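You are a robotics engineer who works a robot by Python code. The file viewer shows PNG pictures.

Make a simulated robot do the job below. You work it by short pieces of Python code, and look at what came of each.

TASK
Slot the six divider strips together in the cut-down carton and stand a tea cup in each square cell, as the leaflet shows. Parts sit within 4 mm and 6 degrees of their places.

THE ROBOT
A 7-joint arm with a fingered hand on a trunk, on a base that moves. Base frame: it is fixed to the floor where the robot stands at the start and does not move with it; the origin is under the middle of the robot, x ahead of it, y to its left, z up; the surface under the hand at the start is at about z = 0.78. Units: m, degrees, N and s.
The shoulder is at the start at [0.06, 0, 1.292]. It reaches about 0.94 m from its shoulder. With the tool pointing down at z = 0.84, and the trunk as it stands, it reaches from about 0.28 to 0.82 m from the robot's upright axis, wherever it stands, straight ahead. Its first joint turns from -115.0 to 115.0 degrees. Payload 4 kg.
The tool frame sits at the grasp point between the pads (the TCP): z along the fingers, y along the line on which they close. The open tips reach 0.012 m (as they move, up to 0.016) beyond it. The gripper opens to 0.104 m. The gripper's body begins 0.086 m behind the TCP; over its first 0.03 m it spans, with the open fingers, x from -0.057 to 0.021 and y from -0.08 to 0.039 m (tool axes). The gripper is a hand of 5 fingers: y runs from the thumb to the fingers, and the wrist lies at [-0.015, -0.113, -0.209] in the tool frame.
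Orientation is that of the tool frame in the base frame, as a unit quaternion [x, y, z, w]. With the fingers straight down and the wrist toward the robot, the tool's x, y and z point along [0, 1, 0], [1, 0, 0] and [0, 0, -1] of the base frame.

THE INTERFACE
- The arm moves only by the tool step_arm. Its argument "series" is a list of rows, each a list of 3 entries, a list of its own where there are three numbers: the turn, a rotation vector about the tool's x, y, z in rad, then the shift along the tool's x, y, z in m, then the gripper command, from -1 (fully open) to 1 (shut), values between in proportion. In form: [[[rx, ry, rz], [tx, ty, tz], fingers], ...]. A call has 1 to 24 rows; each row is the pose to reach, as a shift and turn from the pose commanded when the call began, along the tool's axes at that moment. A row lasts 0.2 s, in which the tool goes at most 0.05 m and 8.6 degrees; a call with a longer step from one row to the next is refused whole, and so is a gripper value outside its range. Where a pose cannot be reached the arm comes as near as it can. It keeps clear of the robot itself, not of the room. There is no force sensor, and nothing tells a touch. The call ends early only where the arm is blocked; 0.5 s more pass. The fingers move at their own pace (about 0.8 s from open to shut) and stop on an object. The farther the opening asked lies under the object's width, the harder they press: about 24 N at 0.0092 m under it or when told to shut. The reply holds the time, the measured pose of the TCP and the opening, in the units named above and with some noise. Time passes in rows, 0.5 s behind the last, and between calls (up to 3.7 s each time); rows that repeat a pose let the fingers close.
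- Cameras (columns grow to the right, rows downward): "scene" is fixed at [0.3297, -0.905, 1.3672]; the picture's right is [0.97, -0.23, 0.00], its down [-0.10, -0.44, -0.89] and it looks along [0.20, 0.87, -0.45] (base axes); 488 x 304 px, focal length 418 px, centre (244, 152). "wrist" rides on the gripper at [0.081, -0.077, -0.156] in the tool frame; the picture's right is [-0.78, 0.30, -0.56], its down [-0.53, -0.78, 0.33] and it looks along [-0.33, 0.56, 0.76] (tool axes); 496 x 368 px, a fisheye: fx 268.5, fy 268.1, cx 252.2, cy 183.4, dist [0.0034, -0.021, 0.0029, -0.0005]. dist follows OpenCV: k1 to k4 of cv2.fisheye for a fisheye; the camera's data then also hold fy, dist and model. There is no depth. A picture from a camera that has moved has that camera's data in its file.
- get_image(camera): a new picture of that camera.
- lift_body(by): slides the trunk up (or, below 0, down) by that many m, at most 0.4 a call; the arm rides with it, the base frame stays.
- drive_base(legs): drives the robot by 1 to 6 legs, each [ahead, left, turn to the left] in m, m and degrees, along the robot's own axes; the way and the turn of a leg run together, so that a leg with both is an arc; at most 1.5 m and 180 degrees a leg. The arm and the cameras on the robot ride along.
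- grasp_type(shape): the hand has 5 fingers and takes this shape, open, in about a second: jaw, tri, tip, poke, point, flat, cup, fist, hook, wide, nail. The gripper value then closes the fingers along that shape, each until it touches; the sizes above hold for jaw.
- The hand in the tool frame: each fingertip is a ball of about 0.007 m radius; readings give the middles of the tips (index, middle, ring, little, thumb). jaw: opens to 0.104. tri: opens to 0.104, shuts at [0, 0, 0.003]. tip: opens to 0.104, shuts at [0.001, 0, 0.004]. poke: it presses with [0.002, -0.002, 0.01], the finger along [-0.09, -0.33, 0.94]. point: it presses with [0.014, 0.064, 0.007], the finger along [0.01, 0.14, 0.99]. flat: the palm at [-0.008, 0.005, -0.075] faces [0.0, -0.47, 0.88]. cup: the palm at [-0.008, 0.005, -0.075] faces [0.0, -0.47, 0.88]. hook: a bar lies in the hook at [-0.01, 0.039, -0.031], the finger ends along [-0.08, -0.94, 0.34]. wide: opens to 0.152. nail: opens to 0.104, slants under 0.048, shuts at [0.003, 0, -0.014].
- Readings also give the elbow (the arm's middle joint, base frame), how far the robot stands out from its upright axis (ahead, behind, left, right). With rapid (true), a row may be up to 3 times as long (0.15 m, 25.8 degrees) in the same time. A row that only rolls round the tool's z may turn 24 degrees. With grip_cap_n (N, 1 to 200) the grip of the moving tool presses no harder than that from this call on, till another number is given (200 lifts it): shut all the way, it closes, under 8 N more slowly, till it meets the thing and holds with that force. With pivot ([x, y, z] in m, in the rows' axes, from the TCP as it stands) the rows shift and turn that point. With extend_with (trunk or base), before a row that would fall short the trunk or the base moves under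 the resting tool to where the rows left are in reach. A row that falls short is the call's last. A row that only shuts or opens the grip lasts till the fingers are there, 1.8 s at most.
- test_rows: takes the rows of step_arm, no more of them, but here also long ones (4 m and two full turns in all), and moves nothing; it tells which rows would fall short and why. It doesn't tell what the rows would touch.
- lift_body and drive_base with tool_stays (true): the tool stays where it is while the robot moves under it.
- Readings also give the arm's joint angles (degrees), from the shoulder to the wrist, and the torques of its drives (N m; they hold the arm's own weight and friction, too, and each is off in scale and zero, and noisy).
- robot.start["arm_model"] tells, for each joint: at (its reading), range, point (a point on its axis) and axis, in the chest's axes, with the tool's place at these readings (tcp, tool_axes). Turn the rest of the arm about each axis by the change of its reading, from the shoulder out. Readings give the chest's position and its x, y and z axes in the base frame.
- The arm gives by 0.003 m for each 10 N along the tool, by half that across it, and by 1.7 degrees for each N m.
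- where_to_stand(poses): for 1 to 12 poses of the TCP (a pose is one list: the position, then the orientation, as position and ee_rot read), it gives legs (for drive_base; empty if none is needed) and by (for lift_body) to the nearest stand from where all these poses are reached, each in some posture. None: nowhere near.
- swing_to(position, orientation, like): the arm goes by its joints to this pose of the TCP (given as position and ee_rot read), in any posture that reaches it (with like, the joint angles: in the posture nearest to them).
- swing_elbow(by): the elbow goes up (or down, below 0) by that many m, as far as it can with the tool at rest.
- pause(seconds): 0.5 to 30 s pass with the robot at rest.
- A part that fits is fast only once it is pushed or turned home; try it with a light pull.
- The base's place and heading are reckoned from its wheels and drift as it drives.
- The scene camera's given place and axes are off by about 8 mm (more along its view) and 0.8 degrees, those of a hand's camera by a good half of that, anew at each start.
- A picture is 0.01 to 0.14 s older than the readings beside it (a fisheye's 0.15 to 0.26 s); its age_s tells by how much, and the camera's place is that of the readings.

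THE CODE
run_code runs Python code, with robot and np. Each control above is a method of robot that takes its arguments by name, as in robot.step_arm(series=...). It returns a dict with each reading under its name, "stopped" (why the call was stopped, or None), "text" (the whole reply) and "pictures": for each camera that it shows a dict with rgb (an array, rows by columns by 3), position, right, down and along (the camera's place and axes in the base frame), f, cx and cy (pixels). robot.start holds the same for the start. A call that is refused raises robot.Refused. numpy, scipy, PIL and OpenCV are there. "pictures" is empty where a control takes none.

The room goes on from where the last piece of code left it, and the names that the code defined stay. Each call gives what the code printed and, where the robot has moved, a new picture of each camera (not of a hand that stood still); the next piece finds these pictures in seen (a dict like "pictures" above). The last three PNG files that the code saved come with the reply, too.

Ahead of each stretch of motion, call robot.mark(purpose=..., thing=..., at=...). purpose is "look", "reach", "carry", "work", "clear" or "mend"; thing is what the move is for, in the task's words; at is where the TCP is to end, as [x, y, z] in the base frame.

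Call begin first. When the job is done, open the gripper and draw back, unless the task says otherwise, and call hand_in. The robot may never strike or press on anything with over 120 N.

Request:
begin()

```text
The code runs in /workdir/runs/start0.
clock: 0.0
position: [0.3996, -0.2415, 1.0682]
ee_rot: [0.707, 0.707, 0.0, 0.0]
finger_gap: 0.1036
shape: jaw
fingertips: [[0.0058, 0.0578, 0.0032], [-0.0109, 0.0595, 0.0047], [-0.0287, 0.0594, -0.0002], [-0.0429, 0.0575, -0.0188], [-0.0001, -0.059, 0.0023]]
joint angles: [79.0, 36.9, 35.3, 121.8, 69.1, 9.4, -120.8]
joint torques: [-1.03, -12.56, 3.62, -3.09, 0.5, 0.42, 0.05]
elbow: [0.1008, -0.2092, 1.5703]
trunk travel left (down, up): [-0.872, 0.118]
robot x, y, heading: [0.001, -0.0004, -0.1]
stands out: [0.475, 0.276, 0.276, 0.311]
chest position: [0.0009, -0.001, 1.2915]
chest axes: [[1.0, 0.0, -0.0007], [0.0, 1.0, 0.0005], [0.0007, -0.0005, 1.0]]
at 0 s; pictures: scene, wrist
```

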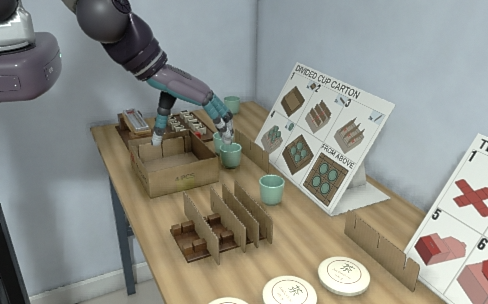

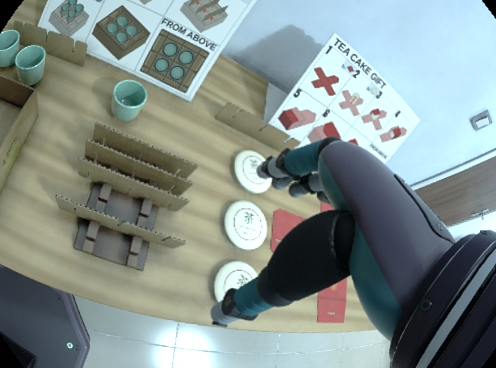

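```python
from PIL import Image
import numpy as np, cv2
print(robot.start.keys())
for k,v in robot.start.items():
    if k not in ('pictures','text'): print(k, v)
for n,p in robot.start['pictures'].items():
    print(n, {k:v for k,v in p.items() if k!='rgb'})
def save(img,name,s=3,box=None):
    im=Image.fromarray(img)
    if box: im=im.crop(box)
    im=im.resize((int(im.width*s),int(im.height*s)),Image.LANCZOS)
    im.save(name)
P0=robot.start['pictures']
save(P0['scene']['rgb'],'scene.png',3.5)
save(P0['wrist']['rgb'],'wrist.png',3.2)
save(P0['scene']['rgb'],'leaf.png',7,(245,50,405,220))
```

```text
dict_keys(['stopped', 'text', 'clock', 'position', 'ee_rot', 'finger_gap', 'shape', 'fingertips', 'joint angles', 'joint torques', 'elbow', 'trunk travel left (down, up)', 'robot x, y, heading', 'stands out', 'chest position', 'chest axes', 'pictures', 'arm_model'])
stopped None
clock 0.0
position [0.3996, -0.2415, 1.0682]
ee_rot [0.707, 0.707, 0.0, 0.0]
finger_gap 0.1036
shape jaw
fingertips [[0.0058, 0.0578, 0.0032], [-0.0109, 0.0595, 0.0047], [-0.0287, 0.0594, -0.0002], [-0.0429, 0.0575, -0.0188], [-0.0001, -0.059, 0.0023]]
joint angles [79.0, 36.9, 35.3, 121.8, 69.1, 9.4, -120.8]
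joint torques [-1.03, -12.56, 3.62, -3.09, 0.5, 0.42, 0.05]
elbow [0.1008, -0.2092, 1.5703]
trunk travel left (down, up) [-0.872, 0.118]
robot x, y, heading [0.001, -0.0004, -0.1]
stands out [0.475, 0.276, 0.276, 0.311]
chest position [0.0009, -0.001, 1.2915]
chest axes [[1.0, 0.0, -0.0007], [0.0, 1.0, 0.0005], [0.0007, -0.0005, 1.0]]
arm_model {'at': [79.0, 36.95, 35.28, 121.8, 69.09, 9.37, -120.8], 'range': [[-112.0, 112.0], [-18.0, 155.0], [-147.0, 147.0], [2.0, 152.0], [-164.0, 164.0], [-115.0, 115.0], [-172.0, 172.0]], 'point': [[0.0592, 0.0006, -0.0998], [0.0591, 0.0007, 0.0002], [0.0711, -0.0612, 0.0841], [0.0991, -0.2057, 0.28], [0.1582, -0.2214, 0.1862], [0.2838, -0.2547, -0.0132], [0.326, -0.2548, -0.0691]], 'axis': [[0.0007, -0.0005, -1.0], [0.9816, 0.1909, 0.0006], [0.1142, -0.5896, 0.7996], [0.713, 0.6091, 0.3473], [0.5278, -0.1402, -0.8377], [0.6857, -0.5118, 0.5176], [0.6024, -0.0003, -0.7982]], 'slides': [False, False, False, False, False, False, False], 'tcp': [0.3974, -0.2398, -0.2223], 'tool_axes': [[-0.0001, 1.0, -0.0004], [1.0, 0.0001, 0.0007], [0.0007, -0.0004, -1.0]]}
scene {'position': array([ 0.3297, -0.905 ,  1.3672]), 'right': array([ 0.9734, -0.229 ,  0.    ]), 'down': array([-0.1024, -0.4352, -0.8945]), 'along': array([ 0.2048,  0.8707, -0.4471]), 'f': 417.6, 'cx': 244.0, 'cy': 152.0, 'age_s': 0.037}
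wrist {'position': array([ 0.3214, -0.1596,  1.2254]), 'right': array([ 0.2962, -0.7759,  0.5569]), 'down': array([-0.777 , -0.5349, -0.332 ]), 'along': array([ 0.5554, -0.3344, -0.7614]), 'f': 268.5, 'cx': 252.2, 'cy': 183.4, 'fy': 268.1, 'dist': array([ 0.0034, -0.021 ,  0.0029, -0.0005]), 'model': 'fisheye', 'age_s': 0.226}
at 0 s; pictures: scene.png, wrist.png, leaf.png
```

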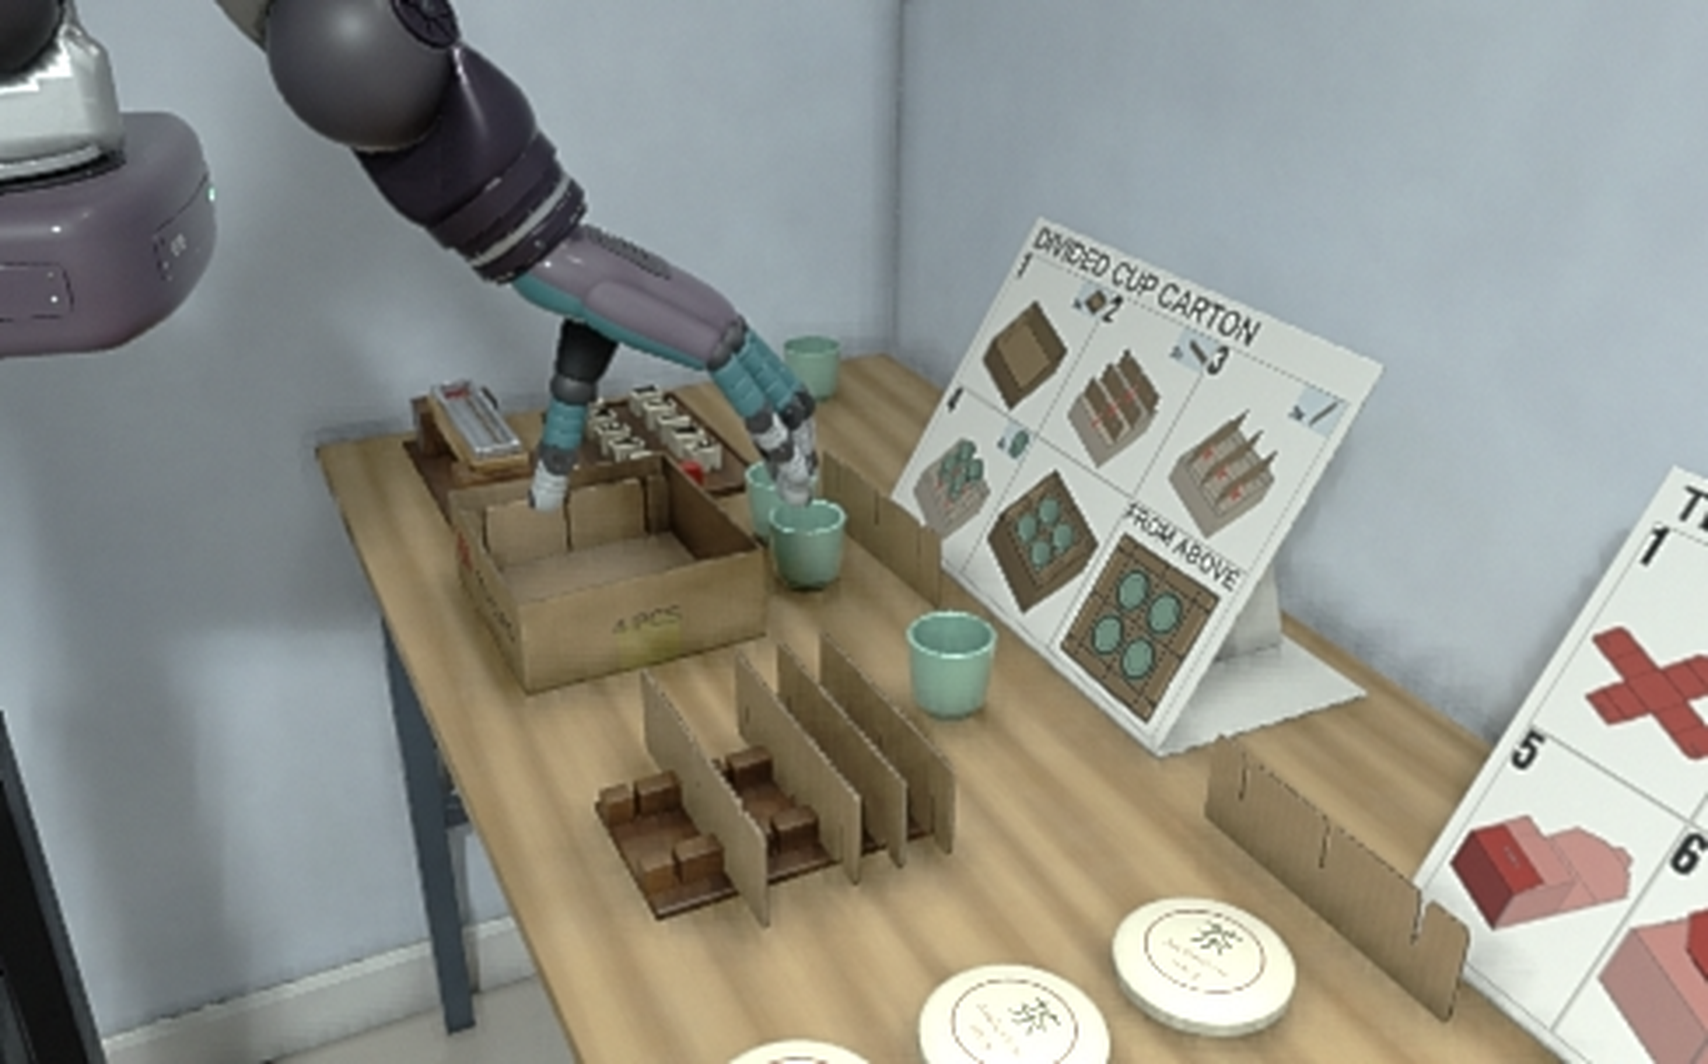

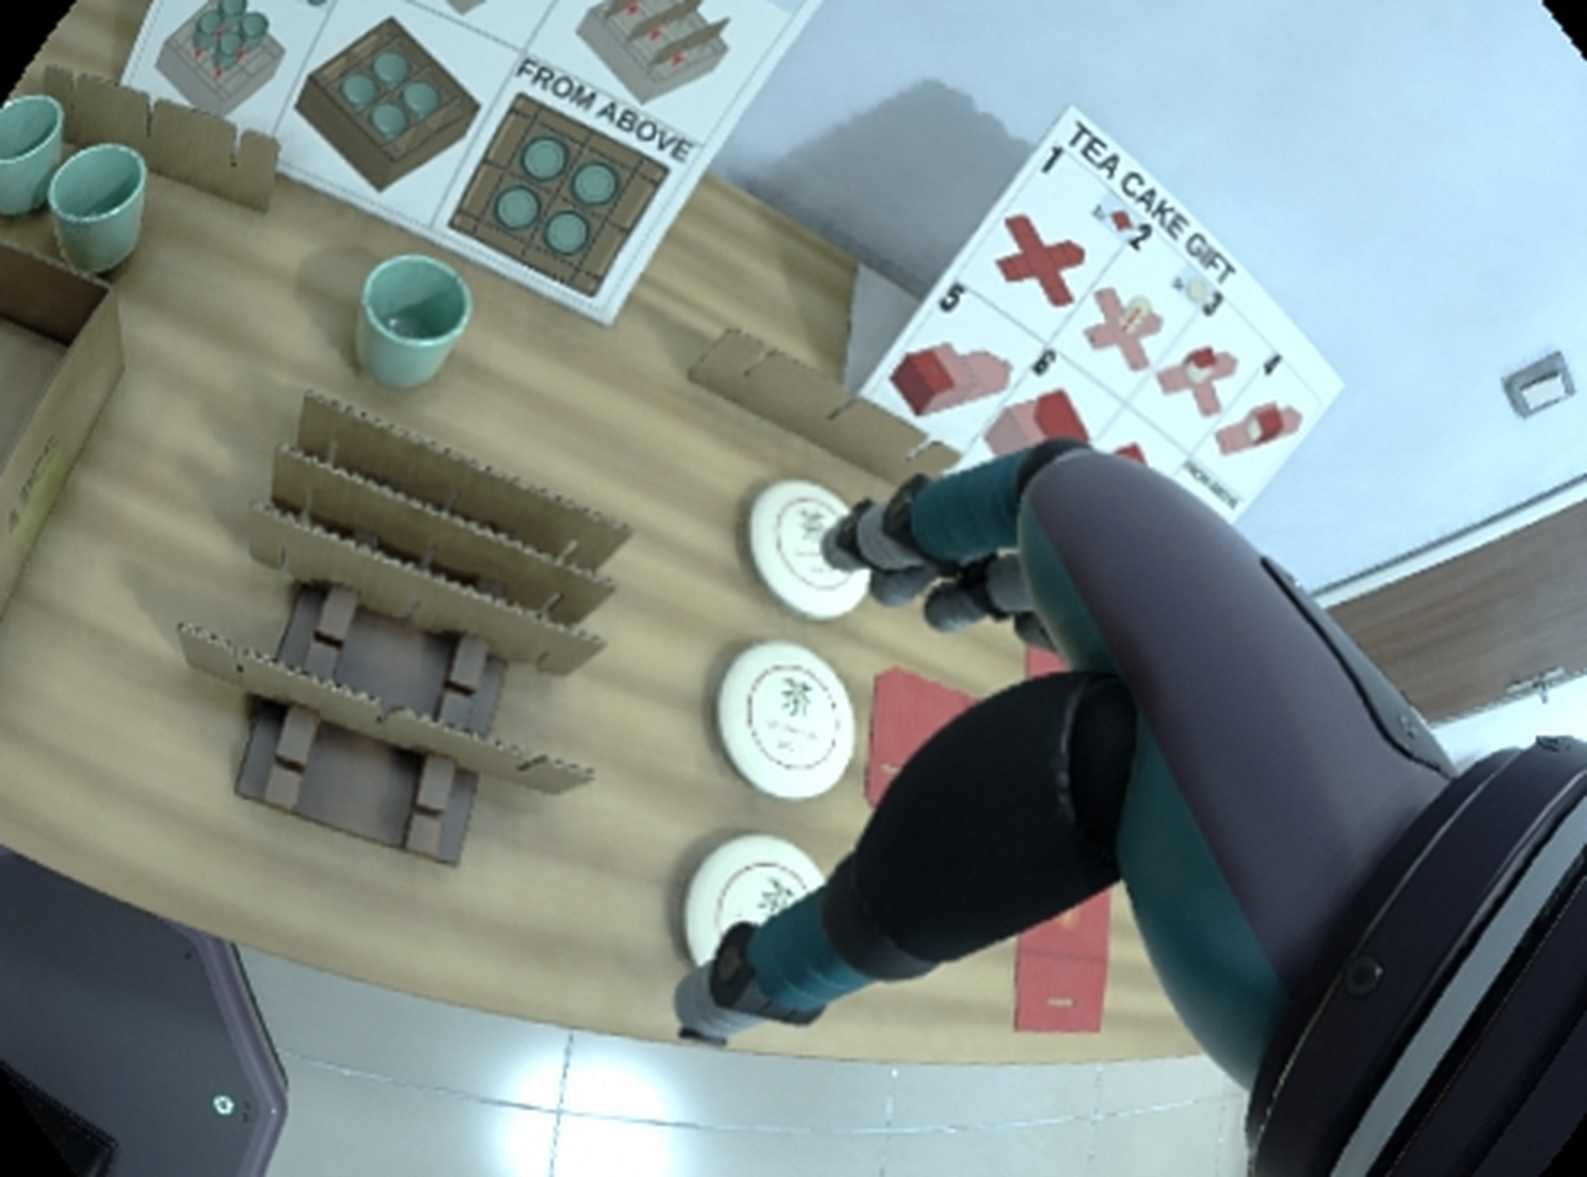

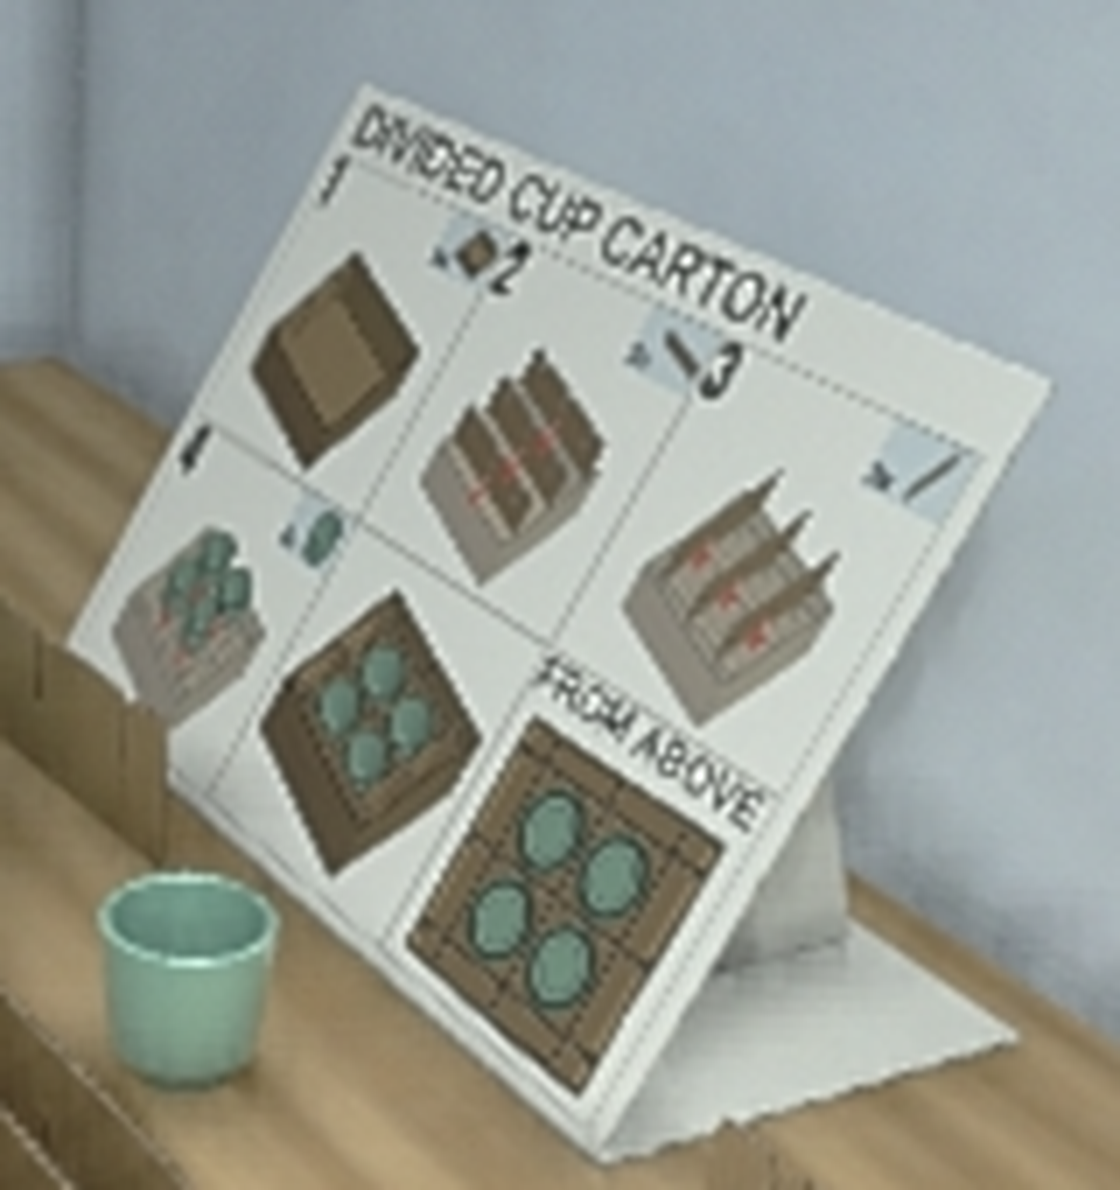

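```python
def grab(cam,n=8):
    acc=None
    for i in range(n):
        r=robot.get_image(camera=cam)
        p=r['pictures'][cam]
        a=p['rgb'].astype(np.float32)
        acc=a if acc is None else acc+a
    p=dict(p); p['rgb']=np.clip(acc/n+0.5,0,255).astype(np.uint8); p['f32']=acc/n
    return p,r
S0,r=grab('scene',12)
W0,r=grab('wrist',12)
print(r['text'])
save(S0['rgb'],'a.png',10,(110,95,260,210))
save(S0['rgb'],'b.png',10,(160,165,300,275))
save(W0['rgb'],'c.png',7,(0,0,230,230))
```

```text
taken
at 0 s; pictures: a.png, b.png, c.png
```

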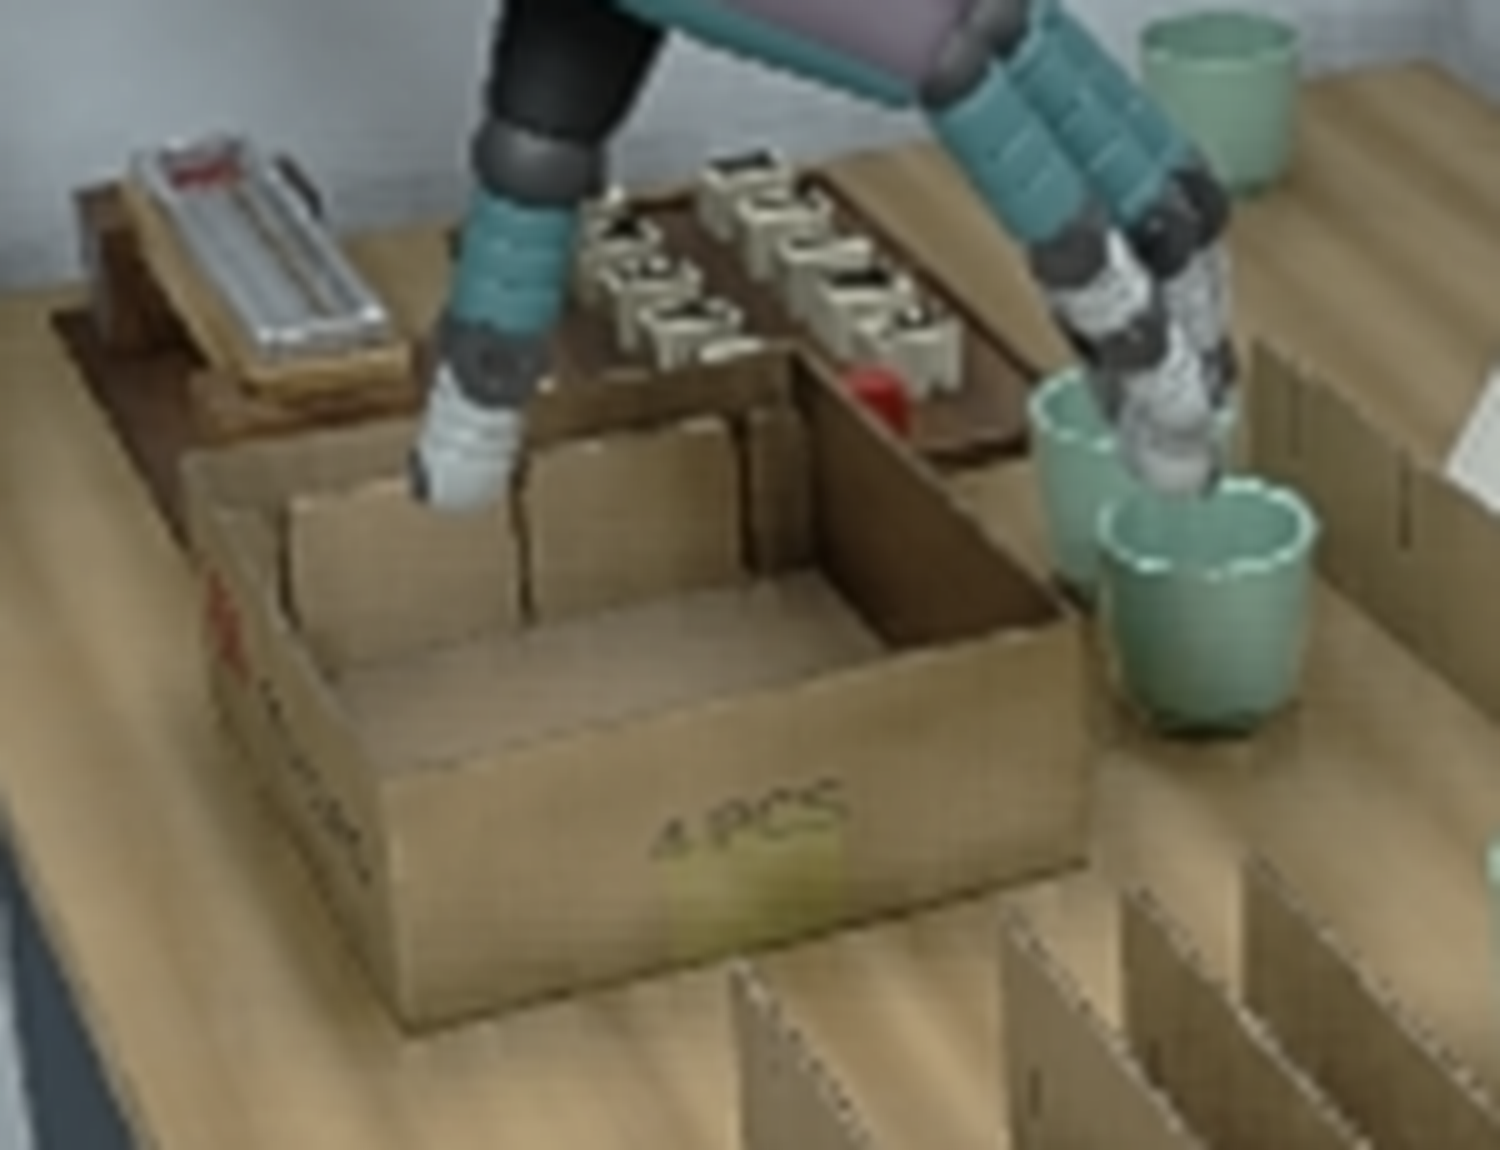

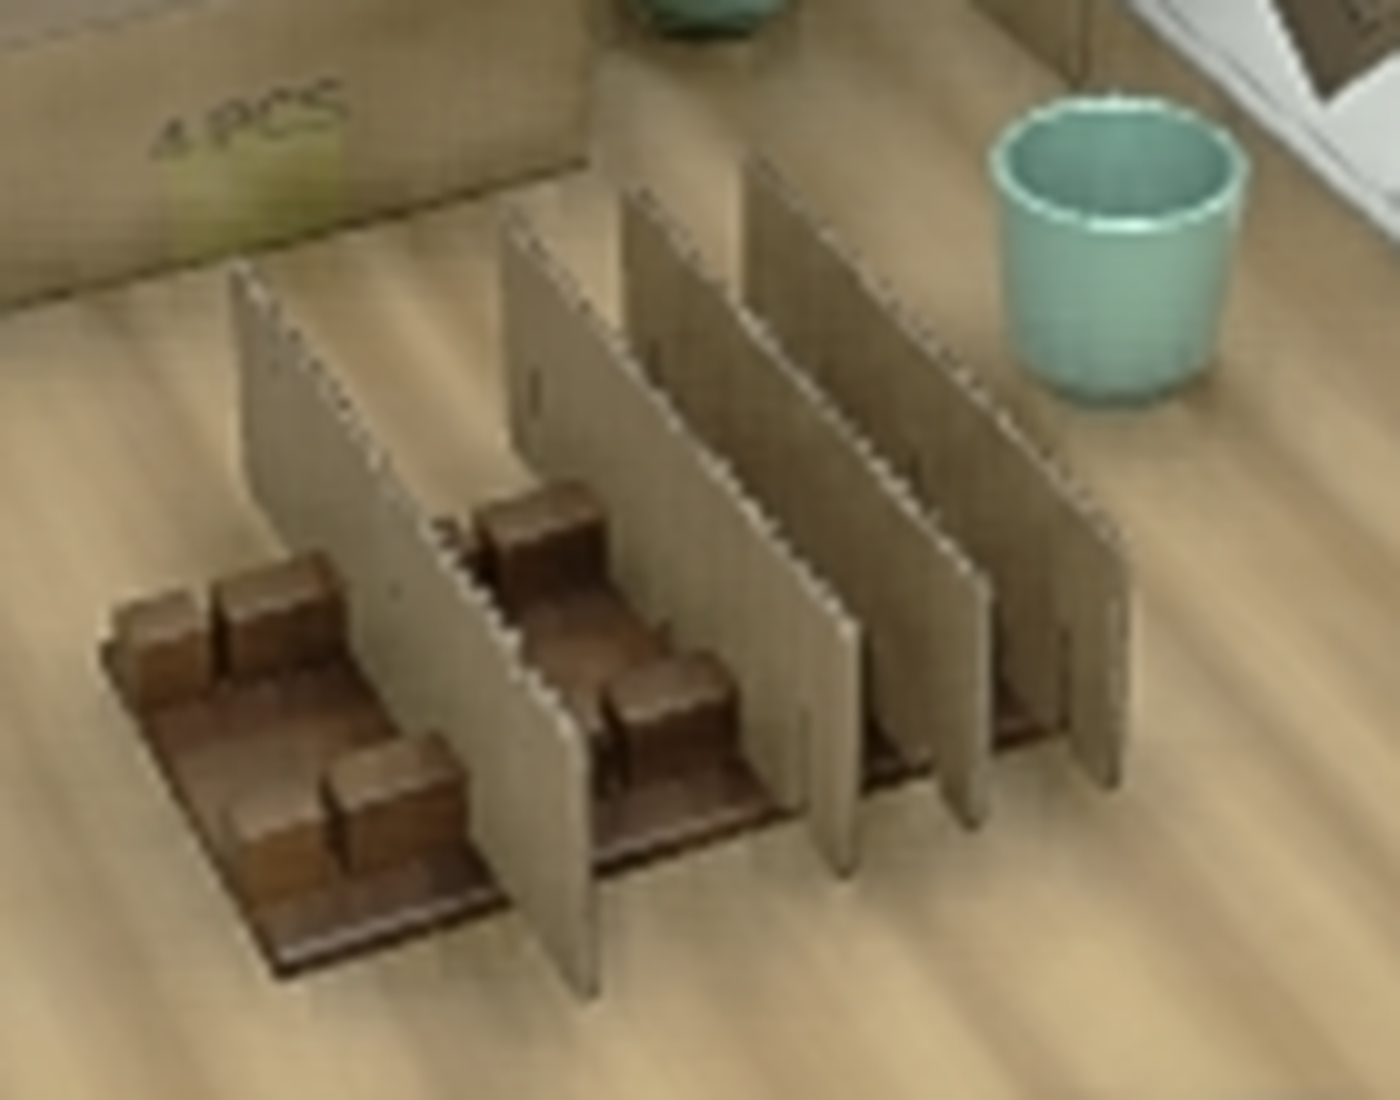

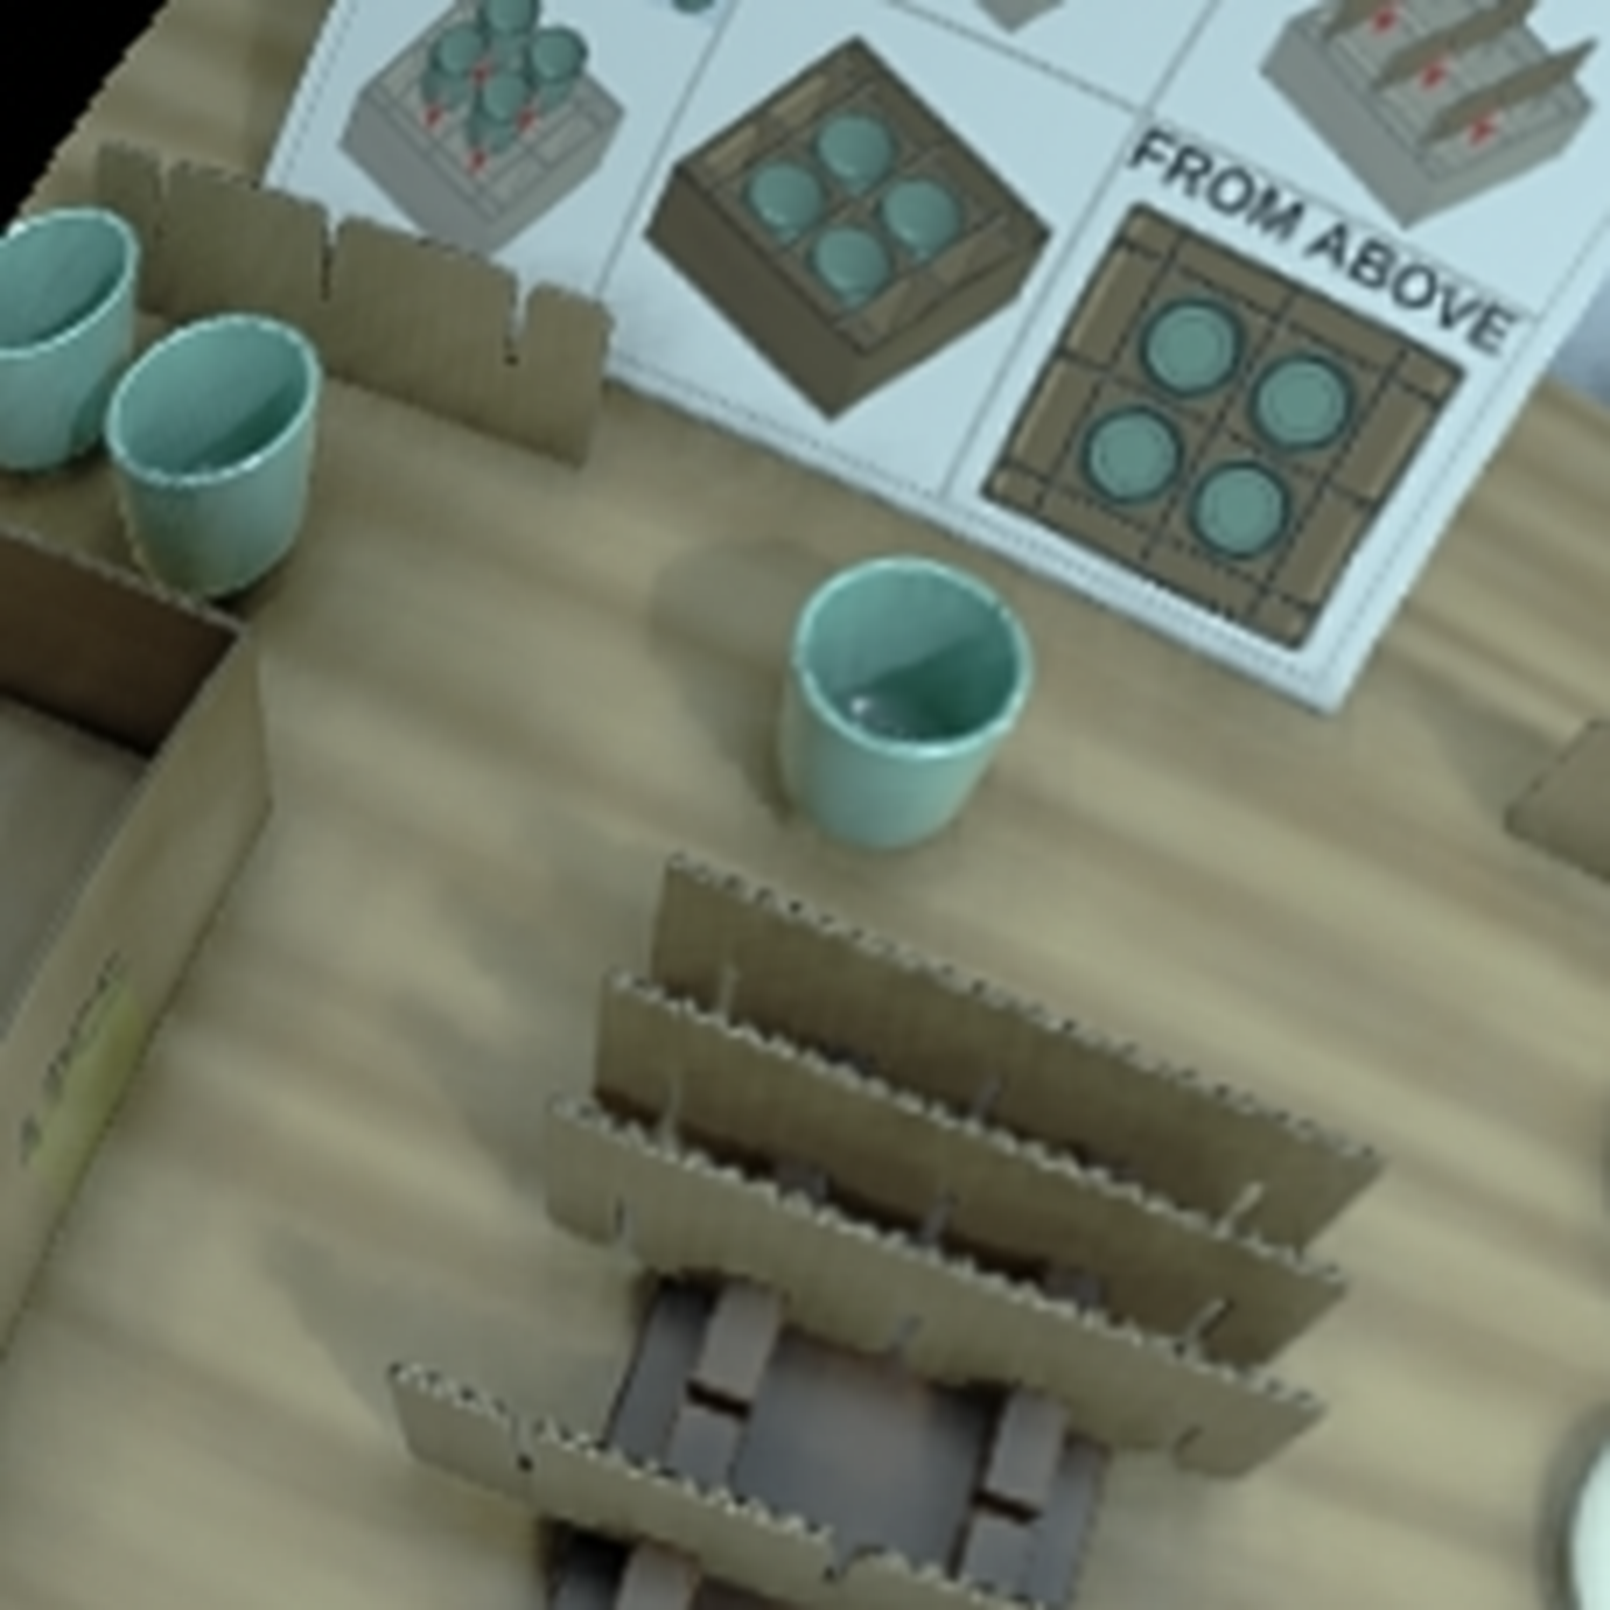

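```python
import numpy as np, cv2
from scipy.spatial.transform import Rotation as Rot
from scipy.optimize import least_squares
np.set_printoptions(precision=4,suppress=True,linewidth=160)
def camR(c):
    R=np.array([c['right'],c['down'],c['along']],float).T
    U,_,Vt=np.linalg.svd(R); return U@Vt
def proj(c,P):
    P=np.atleast_2d(np.array(P,float)); q=(P-np.array(c['position']))@camR(c)
    if c.get('model')=='fisheye':
        r=np.hypot(q[:,0],q[:,1]); th=np.arctan2(r,q[:,2]); k=c['dist']
        td=th*(1+k[0]*th**2+k[1]*th**4+k[2]*th**6+k[3]*th**8)
        s=td/np.maximum(r,1e-12)
        return np.c_[c['f']*q[:,0]*s+c['cx'],c['fy']*q[:,1]*s+c['cy']]
    return np.c_[c['f']*q[:,0]/q[:,2]+c['cx'],c['f']*q[:,1]/q[:,2]+c['cy']]
def ray(c,uv):
    u,v=uv
    if c.get('model')=='fisheye':
        a=(u-c['cx'])/c['f']; b=(v-c['cy'])/c['fy']; td=np.hypot(a,b); th=td; k=c['dist']
        for i in range(20):
            f=th*(1+k[0]*th**2+k[1]*th**4+k[2]*th**6+k[3]*th**8)-td
            d=1+3*k[0]*th**2+5*k[1]*th**4+7*k[2]*th**6+9*k[3]*th**8
            th-=f/d
        q=np.array([a/max(td,1e-12)*np.sin(th),b/max(td,1e-12)*np.sin(th),np.cos(th)])
    else:
        q=np.array([(u-c['cx'])/c['f'],(v-c['cy'])/c['f'],1.]); q/=np.linalg.norm(q)
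    return camR(c)@q
def onz(c,uv,z):
    d=ray(c,uv); p=np.array(c['position']); return p+d*(z-p[2])/d[2]
def tri(obs):
    A=np.zeros((3,3)); b=np.zeros(3)
    for c,uv in obs:
        d=ray(c,uv); M=np.eye(3)-np.outer(d,d); A+=M; b+=M@np.array(c['position'])
    P=np.linalg.solve(A,b)
    return P,[np.round(proj(c,P)[0]-uv,1) for c,uv in obs]
# continuous coordinates: pixel edges at integers
def sa(x,y): return (110+x/10,95+y/10)
def sb(x,y): return (160+x/10,165+y/10)
def wc(x,y): return (x/7,y/7)
def s35(x,y): return (x/3.5,y/3.5)
def w32(x,y): return (x/3.2,y/3.2)
pairs={'carton top far-right corner':(sa(1075,605),wc(245,628)),
'carton bottom corner':(sa(1088,860),wc(272,805)),
'cup1 rim c':(sb(1118,162),wc(910,657)),
'cup2 rim c':(sa(1207,527),wc(213,400)),
'U3 top left':(sb(748,150),wc(672,857)),
'U3 top right':(sb(1128,545),wc(1385,1160)),
'U2 top left':(sb(622,180),wc(607,972)),
'U2 top right':(sb(987,578),wc(1350,1280)),
'U1 top left':(sb(503,203),wc(550,1100)),
'U1 top right':(sb(858,628),wc(1328,1405)),
'L1 top left':(sb(232,258),wc(390,1370)),
'L1 top right':(sb(582,735),w32(595,770)),
'rack corner nr':(sb(280,975),w32(458,866)),
'rack corner nl':(sb(100,655),w32(236,793)),
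'leaflet corner':(s35(1160,755),wc(1335,712)),
'Lr top left':(s35(1220,737),w32(728,327)),
'Lr bot left':(s35(1206,815),w32(688,377)),
'Ll top left':(sa(1255,340),wc(100,145)),
'Ll bot right':(sb(1085,92),wc(582,466)),
'cake':(s35(1204,955),w32(810,548)),
}
for k,(a,b) in pairs.items():
    P,e=tri([(S0,np.array(a)),(W0,np.array(b))]); print(k,P,e)
```

```text
carton top far-right corner [0.4918 0.0743 0.865 ] [array([ 1.5, -1.1]), array([-1.5,  2.9])]
carton bottom corner [0.4949 0.0779 0.7843] [array([ 1.9, -1.1]), array([-1.5,  3. ])]
cup1 rim c [ 0.6043 -0.052   0.8434] [array([ 1.3, -1.2]), array([-1.2,  2.3])]
cup2 rim c [0.5437 0.1518 0.8468] [array([ 1.5, -1.4]), array([-1.5,  3.1])]
U3 top left [ 0.5134 -0.0451  0.8551] [array([ 1.8, -1.3]), array([-1.6,  3.1])]
U3 top right [ 0.5555 -0.2204  0.8531] [array([ 1.4, -1.1]), array([-1.,  2.])]
U2 top left [ 0.4819 -0.0505  0.8541] [array([ 2.1, -1.3]), array([-1.8,  3.6])]
U2 top right [ 0.5233 -0.2263  0.8539] [array([ 1.3, -0.9]), array([-0.9,  1.9])]
U1 top left [ 0.4514 -0.0583  0.8557] [array([ 1.9, -1. ]), array([-1.6,  3.2])]
U1 top right [ 0.4942 -0.2352  0.8527] [array([ 1.5, -0.9]), array([-1. ,  2.1])]
L1 top left [ 0.3871 -0.0619  0.8509] [array([ 2.2, -0.7]), array([-1.7,  3.4])]
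L1 top right [ 0.4344 -0.2566  0.8526] [array([ 2. , -0.9]), array([-1.2,  2.5])]
rack corner nr [ 0.3741 -0.2301  0.7809] [array([ 1.9, -0.5]), array([-0.9,  2.2])]
rack corner nl [ 0.3471 -0.1137  0.7808] [array([ 2.1, -0.5]), array([-1.3,  2.7])]
leaflet corner [ 0.7258 -0.1469  0.785 ] [array([ 1. , -1.1]), array([-0.7,  1.4])]
Lr top left [ 0.7329 -0.21    0.8413] [array([ 1. , -1.3]), array([-0.8,  1.5])]
Lr bot left [ 0.7297 -0.2122  0.7829] [array([ 1.3, -1.4]), array([-0.9,  1.7])]
Ll top left [0.583  0.2689 0.853 ] [array([ 1.4, -1.6]), array([-1.4,  3.1])]
Ll bot right [0.6391 0.0886 0.782 ] [array([ 1.4, -1.4]), array([-1.2,  2.4])]
cake [ 0.6642 -0.3416  0.7918] [array([ 0.6, -0.5]), array([-0.3,  0.6])]
at 0 s; pictures: none, as the robot has not moved
```

```python
from PIL import ImageDraw, ImageFont
def view(c,name,box=None,s=4,pts=None,lines=None,grid=10,gamma=1.0,key='rgb'):
    img=c[key] if isinstance(c,dict) else c
    if gamma!=1.0: img=(255*(img/255.)**gamma).astype(np.uint8)
    im=Image.fromarray(img)
    if box is None: box=(0,0,im.width,im.height)
    im=im.crop(box); im=im.resize((int(im.width*s),int(im.height*s)),Image.BICUBIC)
    d=ImageDraw.Draw(im)
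    T=lambda p:((p[0]-box[0])*s,(p[1]-box[1])*s)
    if grid:
        for x in range((box[0]//grid+1)*grid,box[2],grid):
            d.line([((x-box[0])*s,0),((x-box[0])*s,8)],fill=(255,255,0)); d.text(((x-box[0])*s+2,8),str(x),fill=(255,255,0))
        for y in range((box[1]//grid+1)*grid,box[3],grid):
            d.line([(0,(y-box[1])*s),(8,(y-box[1])*s)],fill=(255,255,0)); d.text((10,(y-box[1])*s-5),str(y),fill=(255,255,0))
    if lines:
        for L in lines:
            col=(255,0,0)
            if isinstance(L,tuple): L,col=L
            d.line([T(p) for p in L],fill=col,width=1)
    if pts is not None:
        for p in pts:
            x,y=T(p); d.line([(x-5,y),(x+5,y)],fill=(255,0,0)); d.line([(x,y-5),(x,y+5)],fill=(255,0,0))
    im.save(name)
def poseT(r):
    T=np.eye(4); T[:3,:3]=Rot.from_quat(r['ee_rot']).as_matrix(); T[:3,3]=r['position']; return T
def app(T,P):
    P=np.atleast_2d(np.array(P,float)); return P@T[:3,:3].T+T[:3,3]
T0=poseT(robot.start)
tips=app(T0,robot.start['fingertips'])
def ball(c,P,r=0.007):
    d=P-np.array(c['position']); d/=np.linalg.norm(d); a=np.cross(d,[0.1,0.2,1]); a/=np.linalg.norm(a); b=np.cross(d,a)
    t=np.linspace(0,2*np.pi,25)[:,None]
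    return proj(c,P+r*(np.cos(t)*a+np.sin(t)*b))
view(S0,'a.png',(130,50,260,160),11,lines=[ball(S0,p) for p in tips])
view(W0,'b.png',(190,120,350,340),6,lines=[ball(W0,p) for p in tips])
view(S0,'c.png',(330,200,440,304),12)
# nominal wrist mount
Rm=T0[:3,:3].T@camR(W0); pm=T0[:3,:3].T@(W0['position']-T0[:3,3]); print(Rm,pm)
for i in range(4):
    r=robot.get_image(camera='wrist'); print(r.keys()); p=r['pictures']['wrist']; print(p['position'],p['along'])
```

```text
[[-0.776  -0.5349 -0.3344]
 [ 0.2962 -0.777   0.5554]
 [-0.5569  0.3319  0.7614]] [ 0.0819 -0.0782 -0.1572]
dict_keys(['stopped', 'text', 'taken', 'pictures'])
[ 0.3214 -0.1596  1.2254] [ 0.5554 -0.3344 -0.7614]
dict_keys(['stopped', 'text', 'taken', 'pictures'])
[ 0.3214 -0.1596  1.2254] [ 0.5554 -0.3344 -0.7614]
dict_keys(['stopped', 'text', 'taken', 'pictures'])
[ 0.3214 -0.1596  1.2254] [ 0.5554 -0.3344 -0.7614]
dict_keys(['stopped', 'text', 'taken', 'pictures'])
[ 0.3214 -0.1596  1.2254] [ 0.5554 -0.3344 -0.7614]
at 0 s; pictures: a.png, b.png, c.png
```

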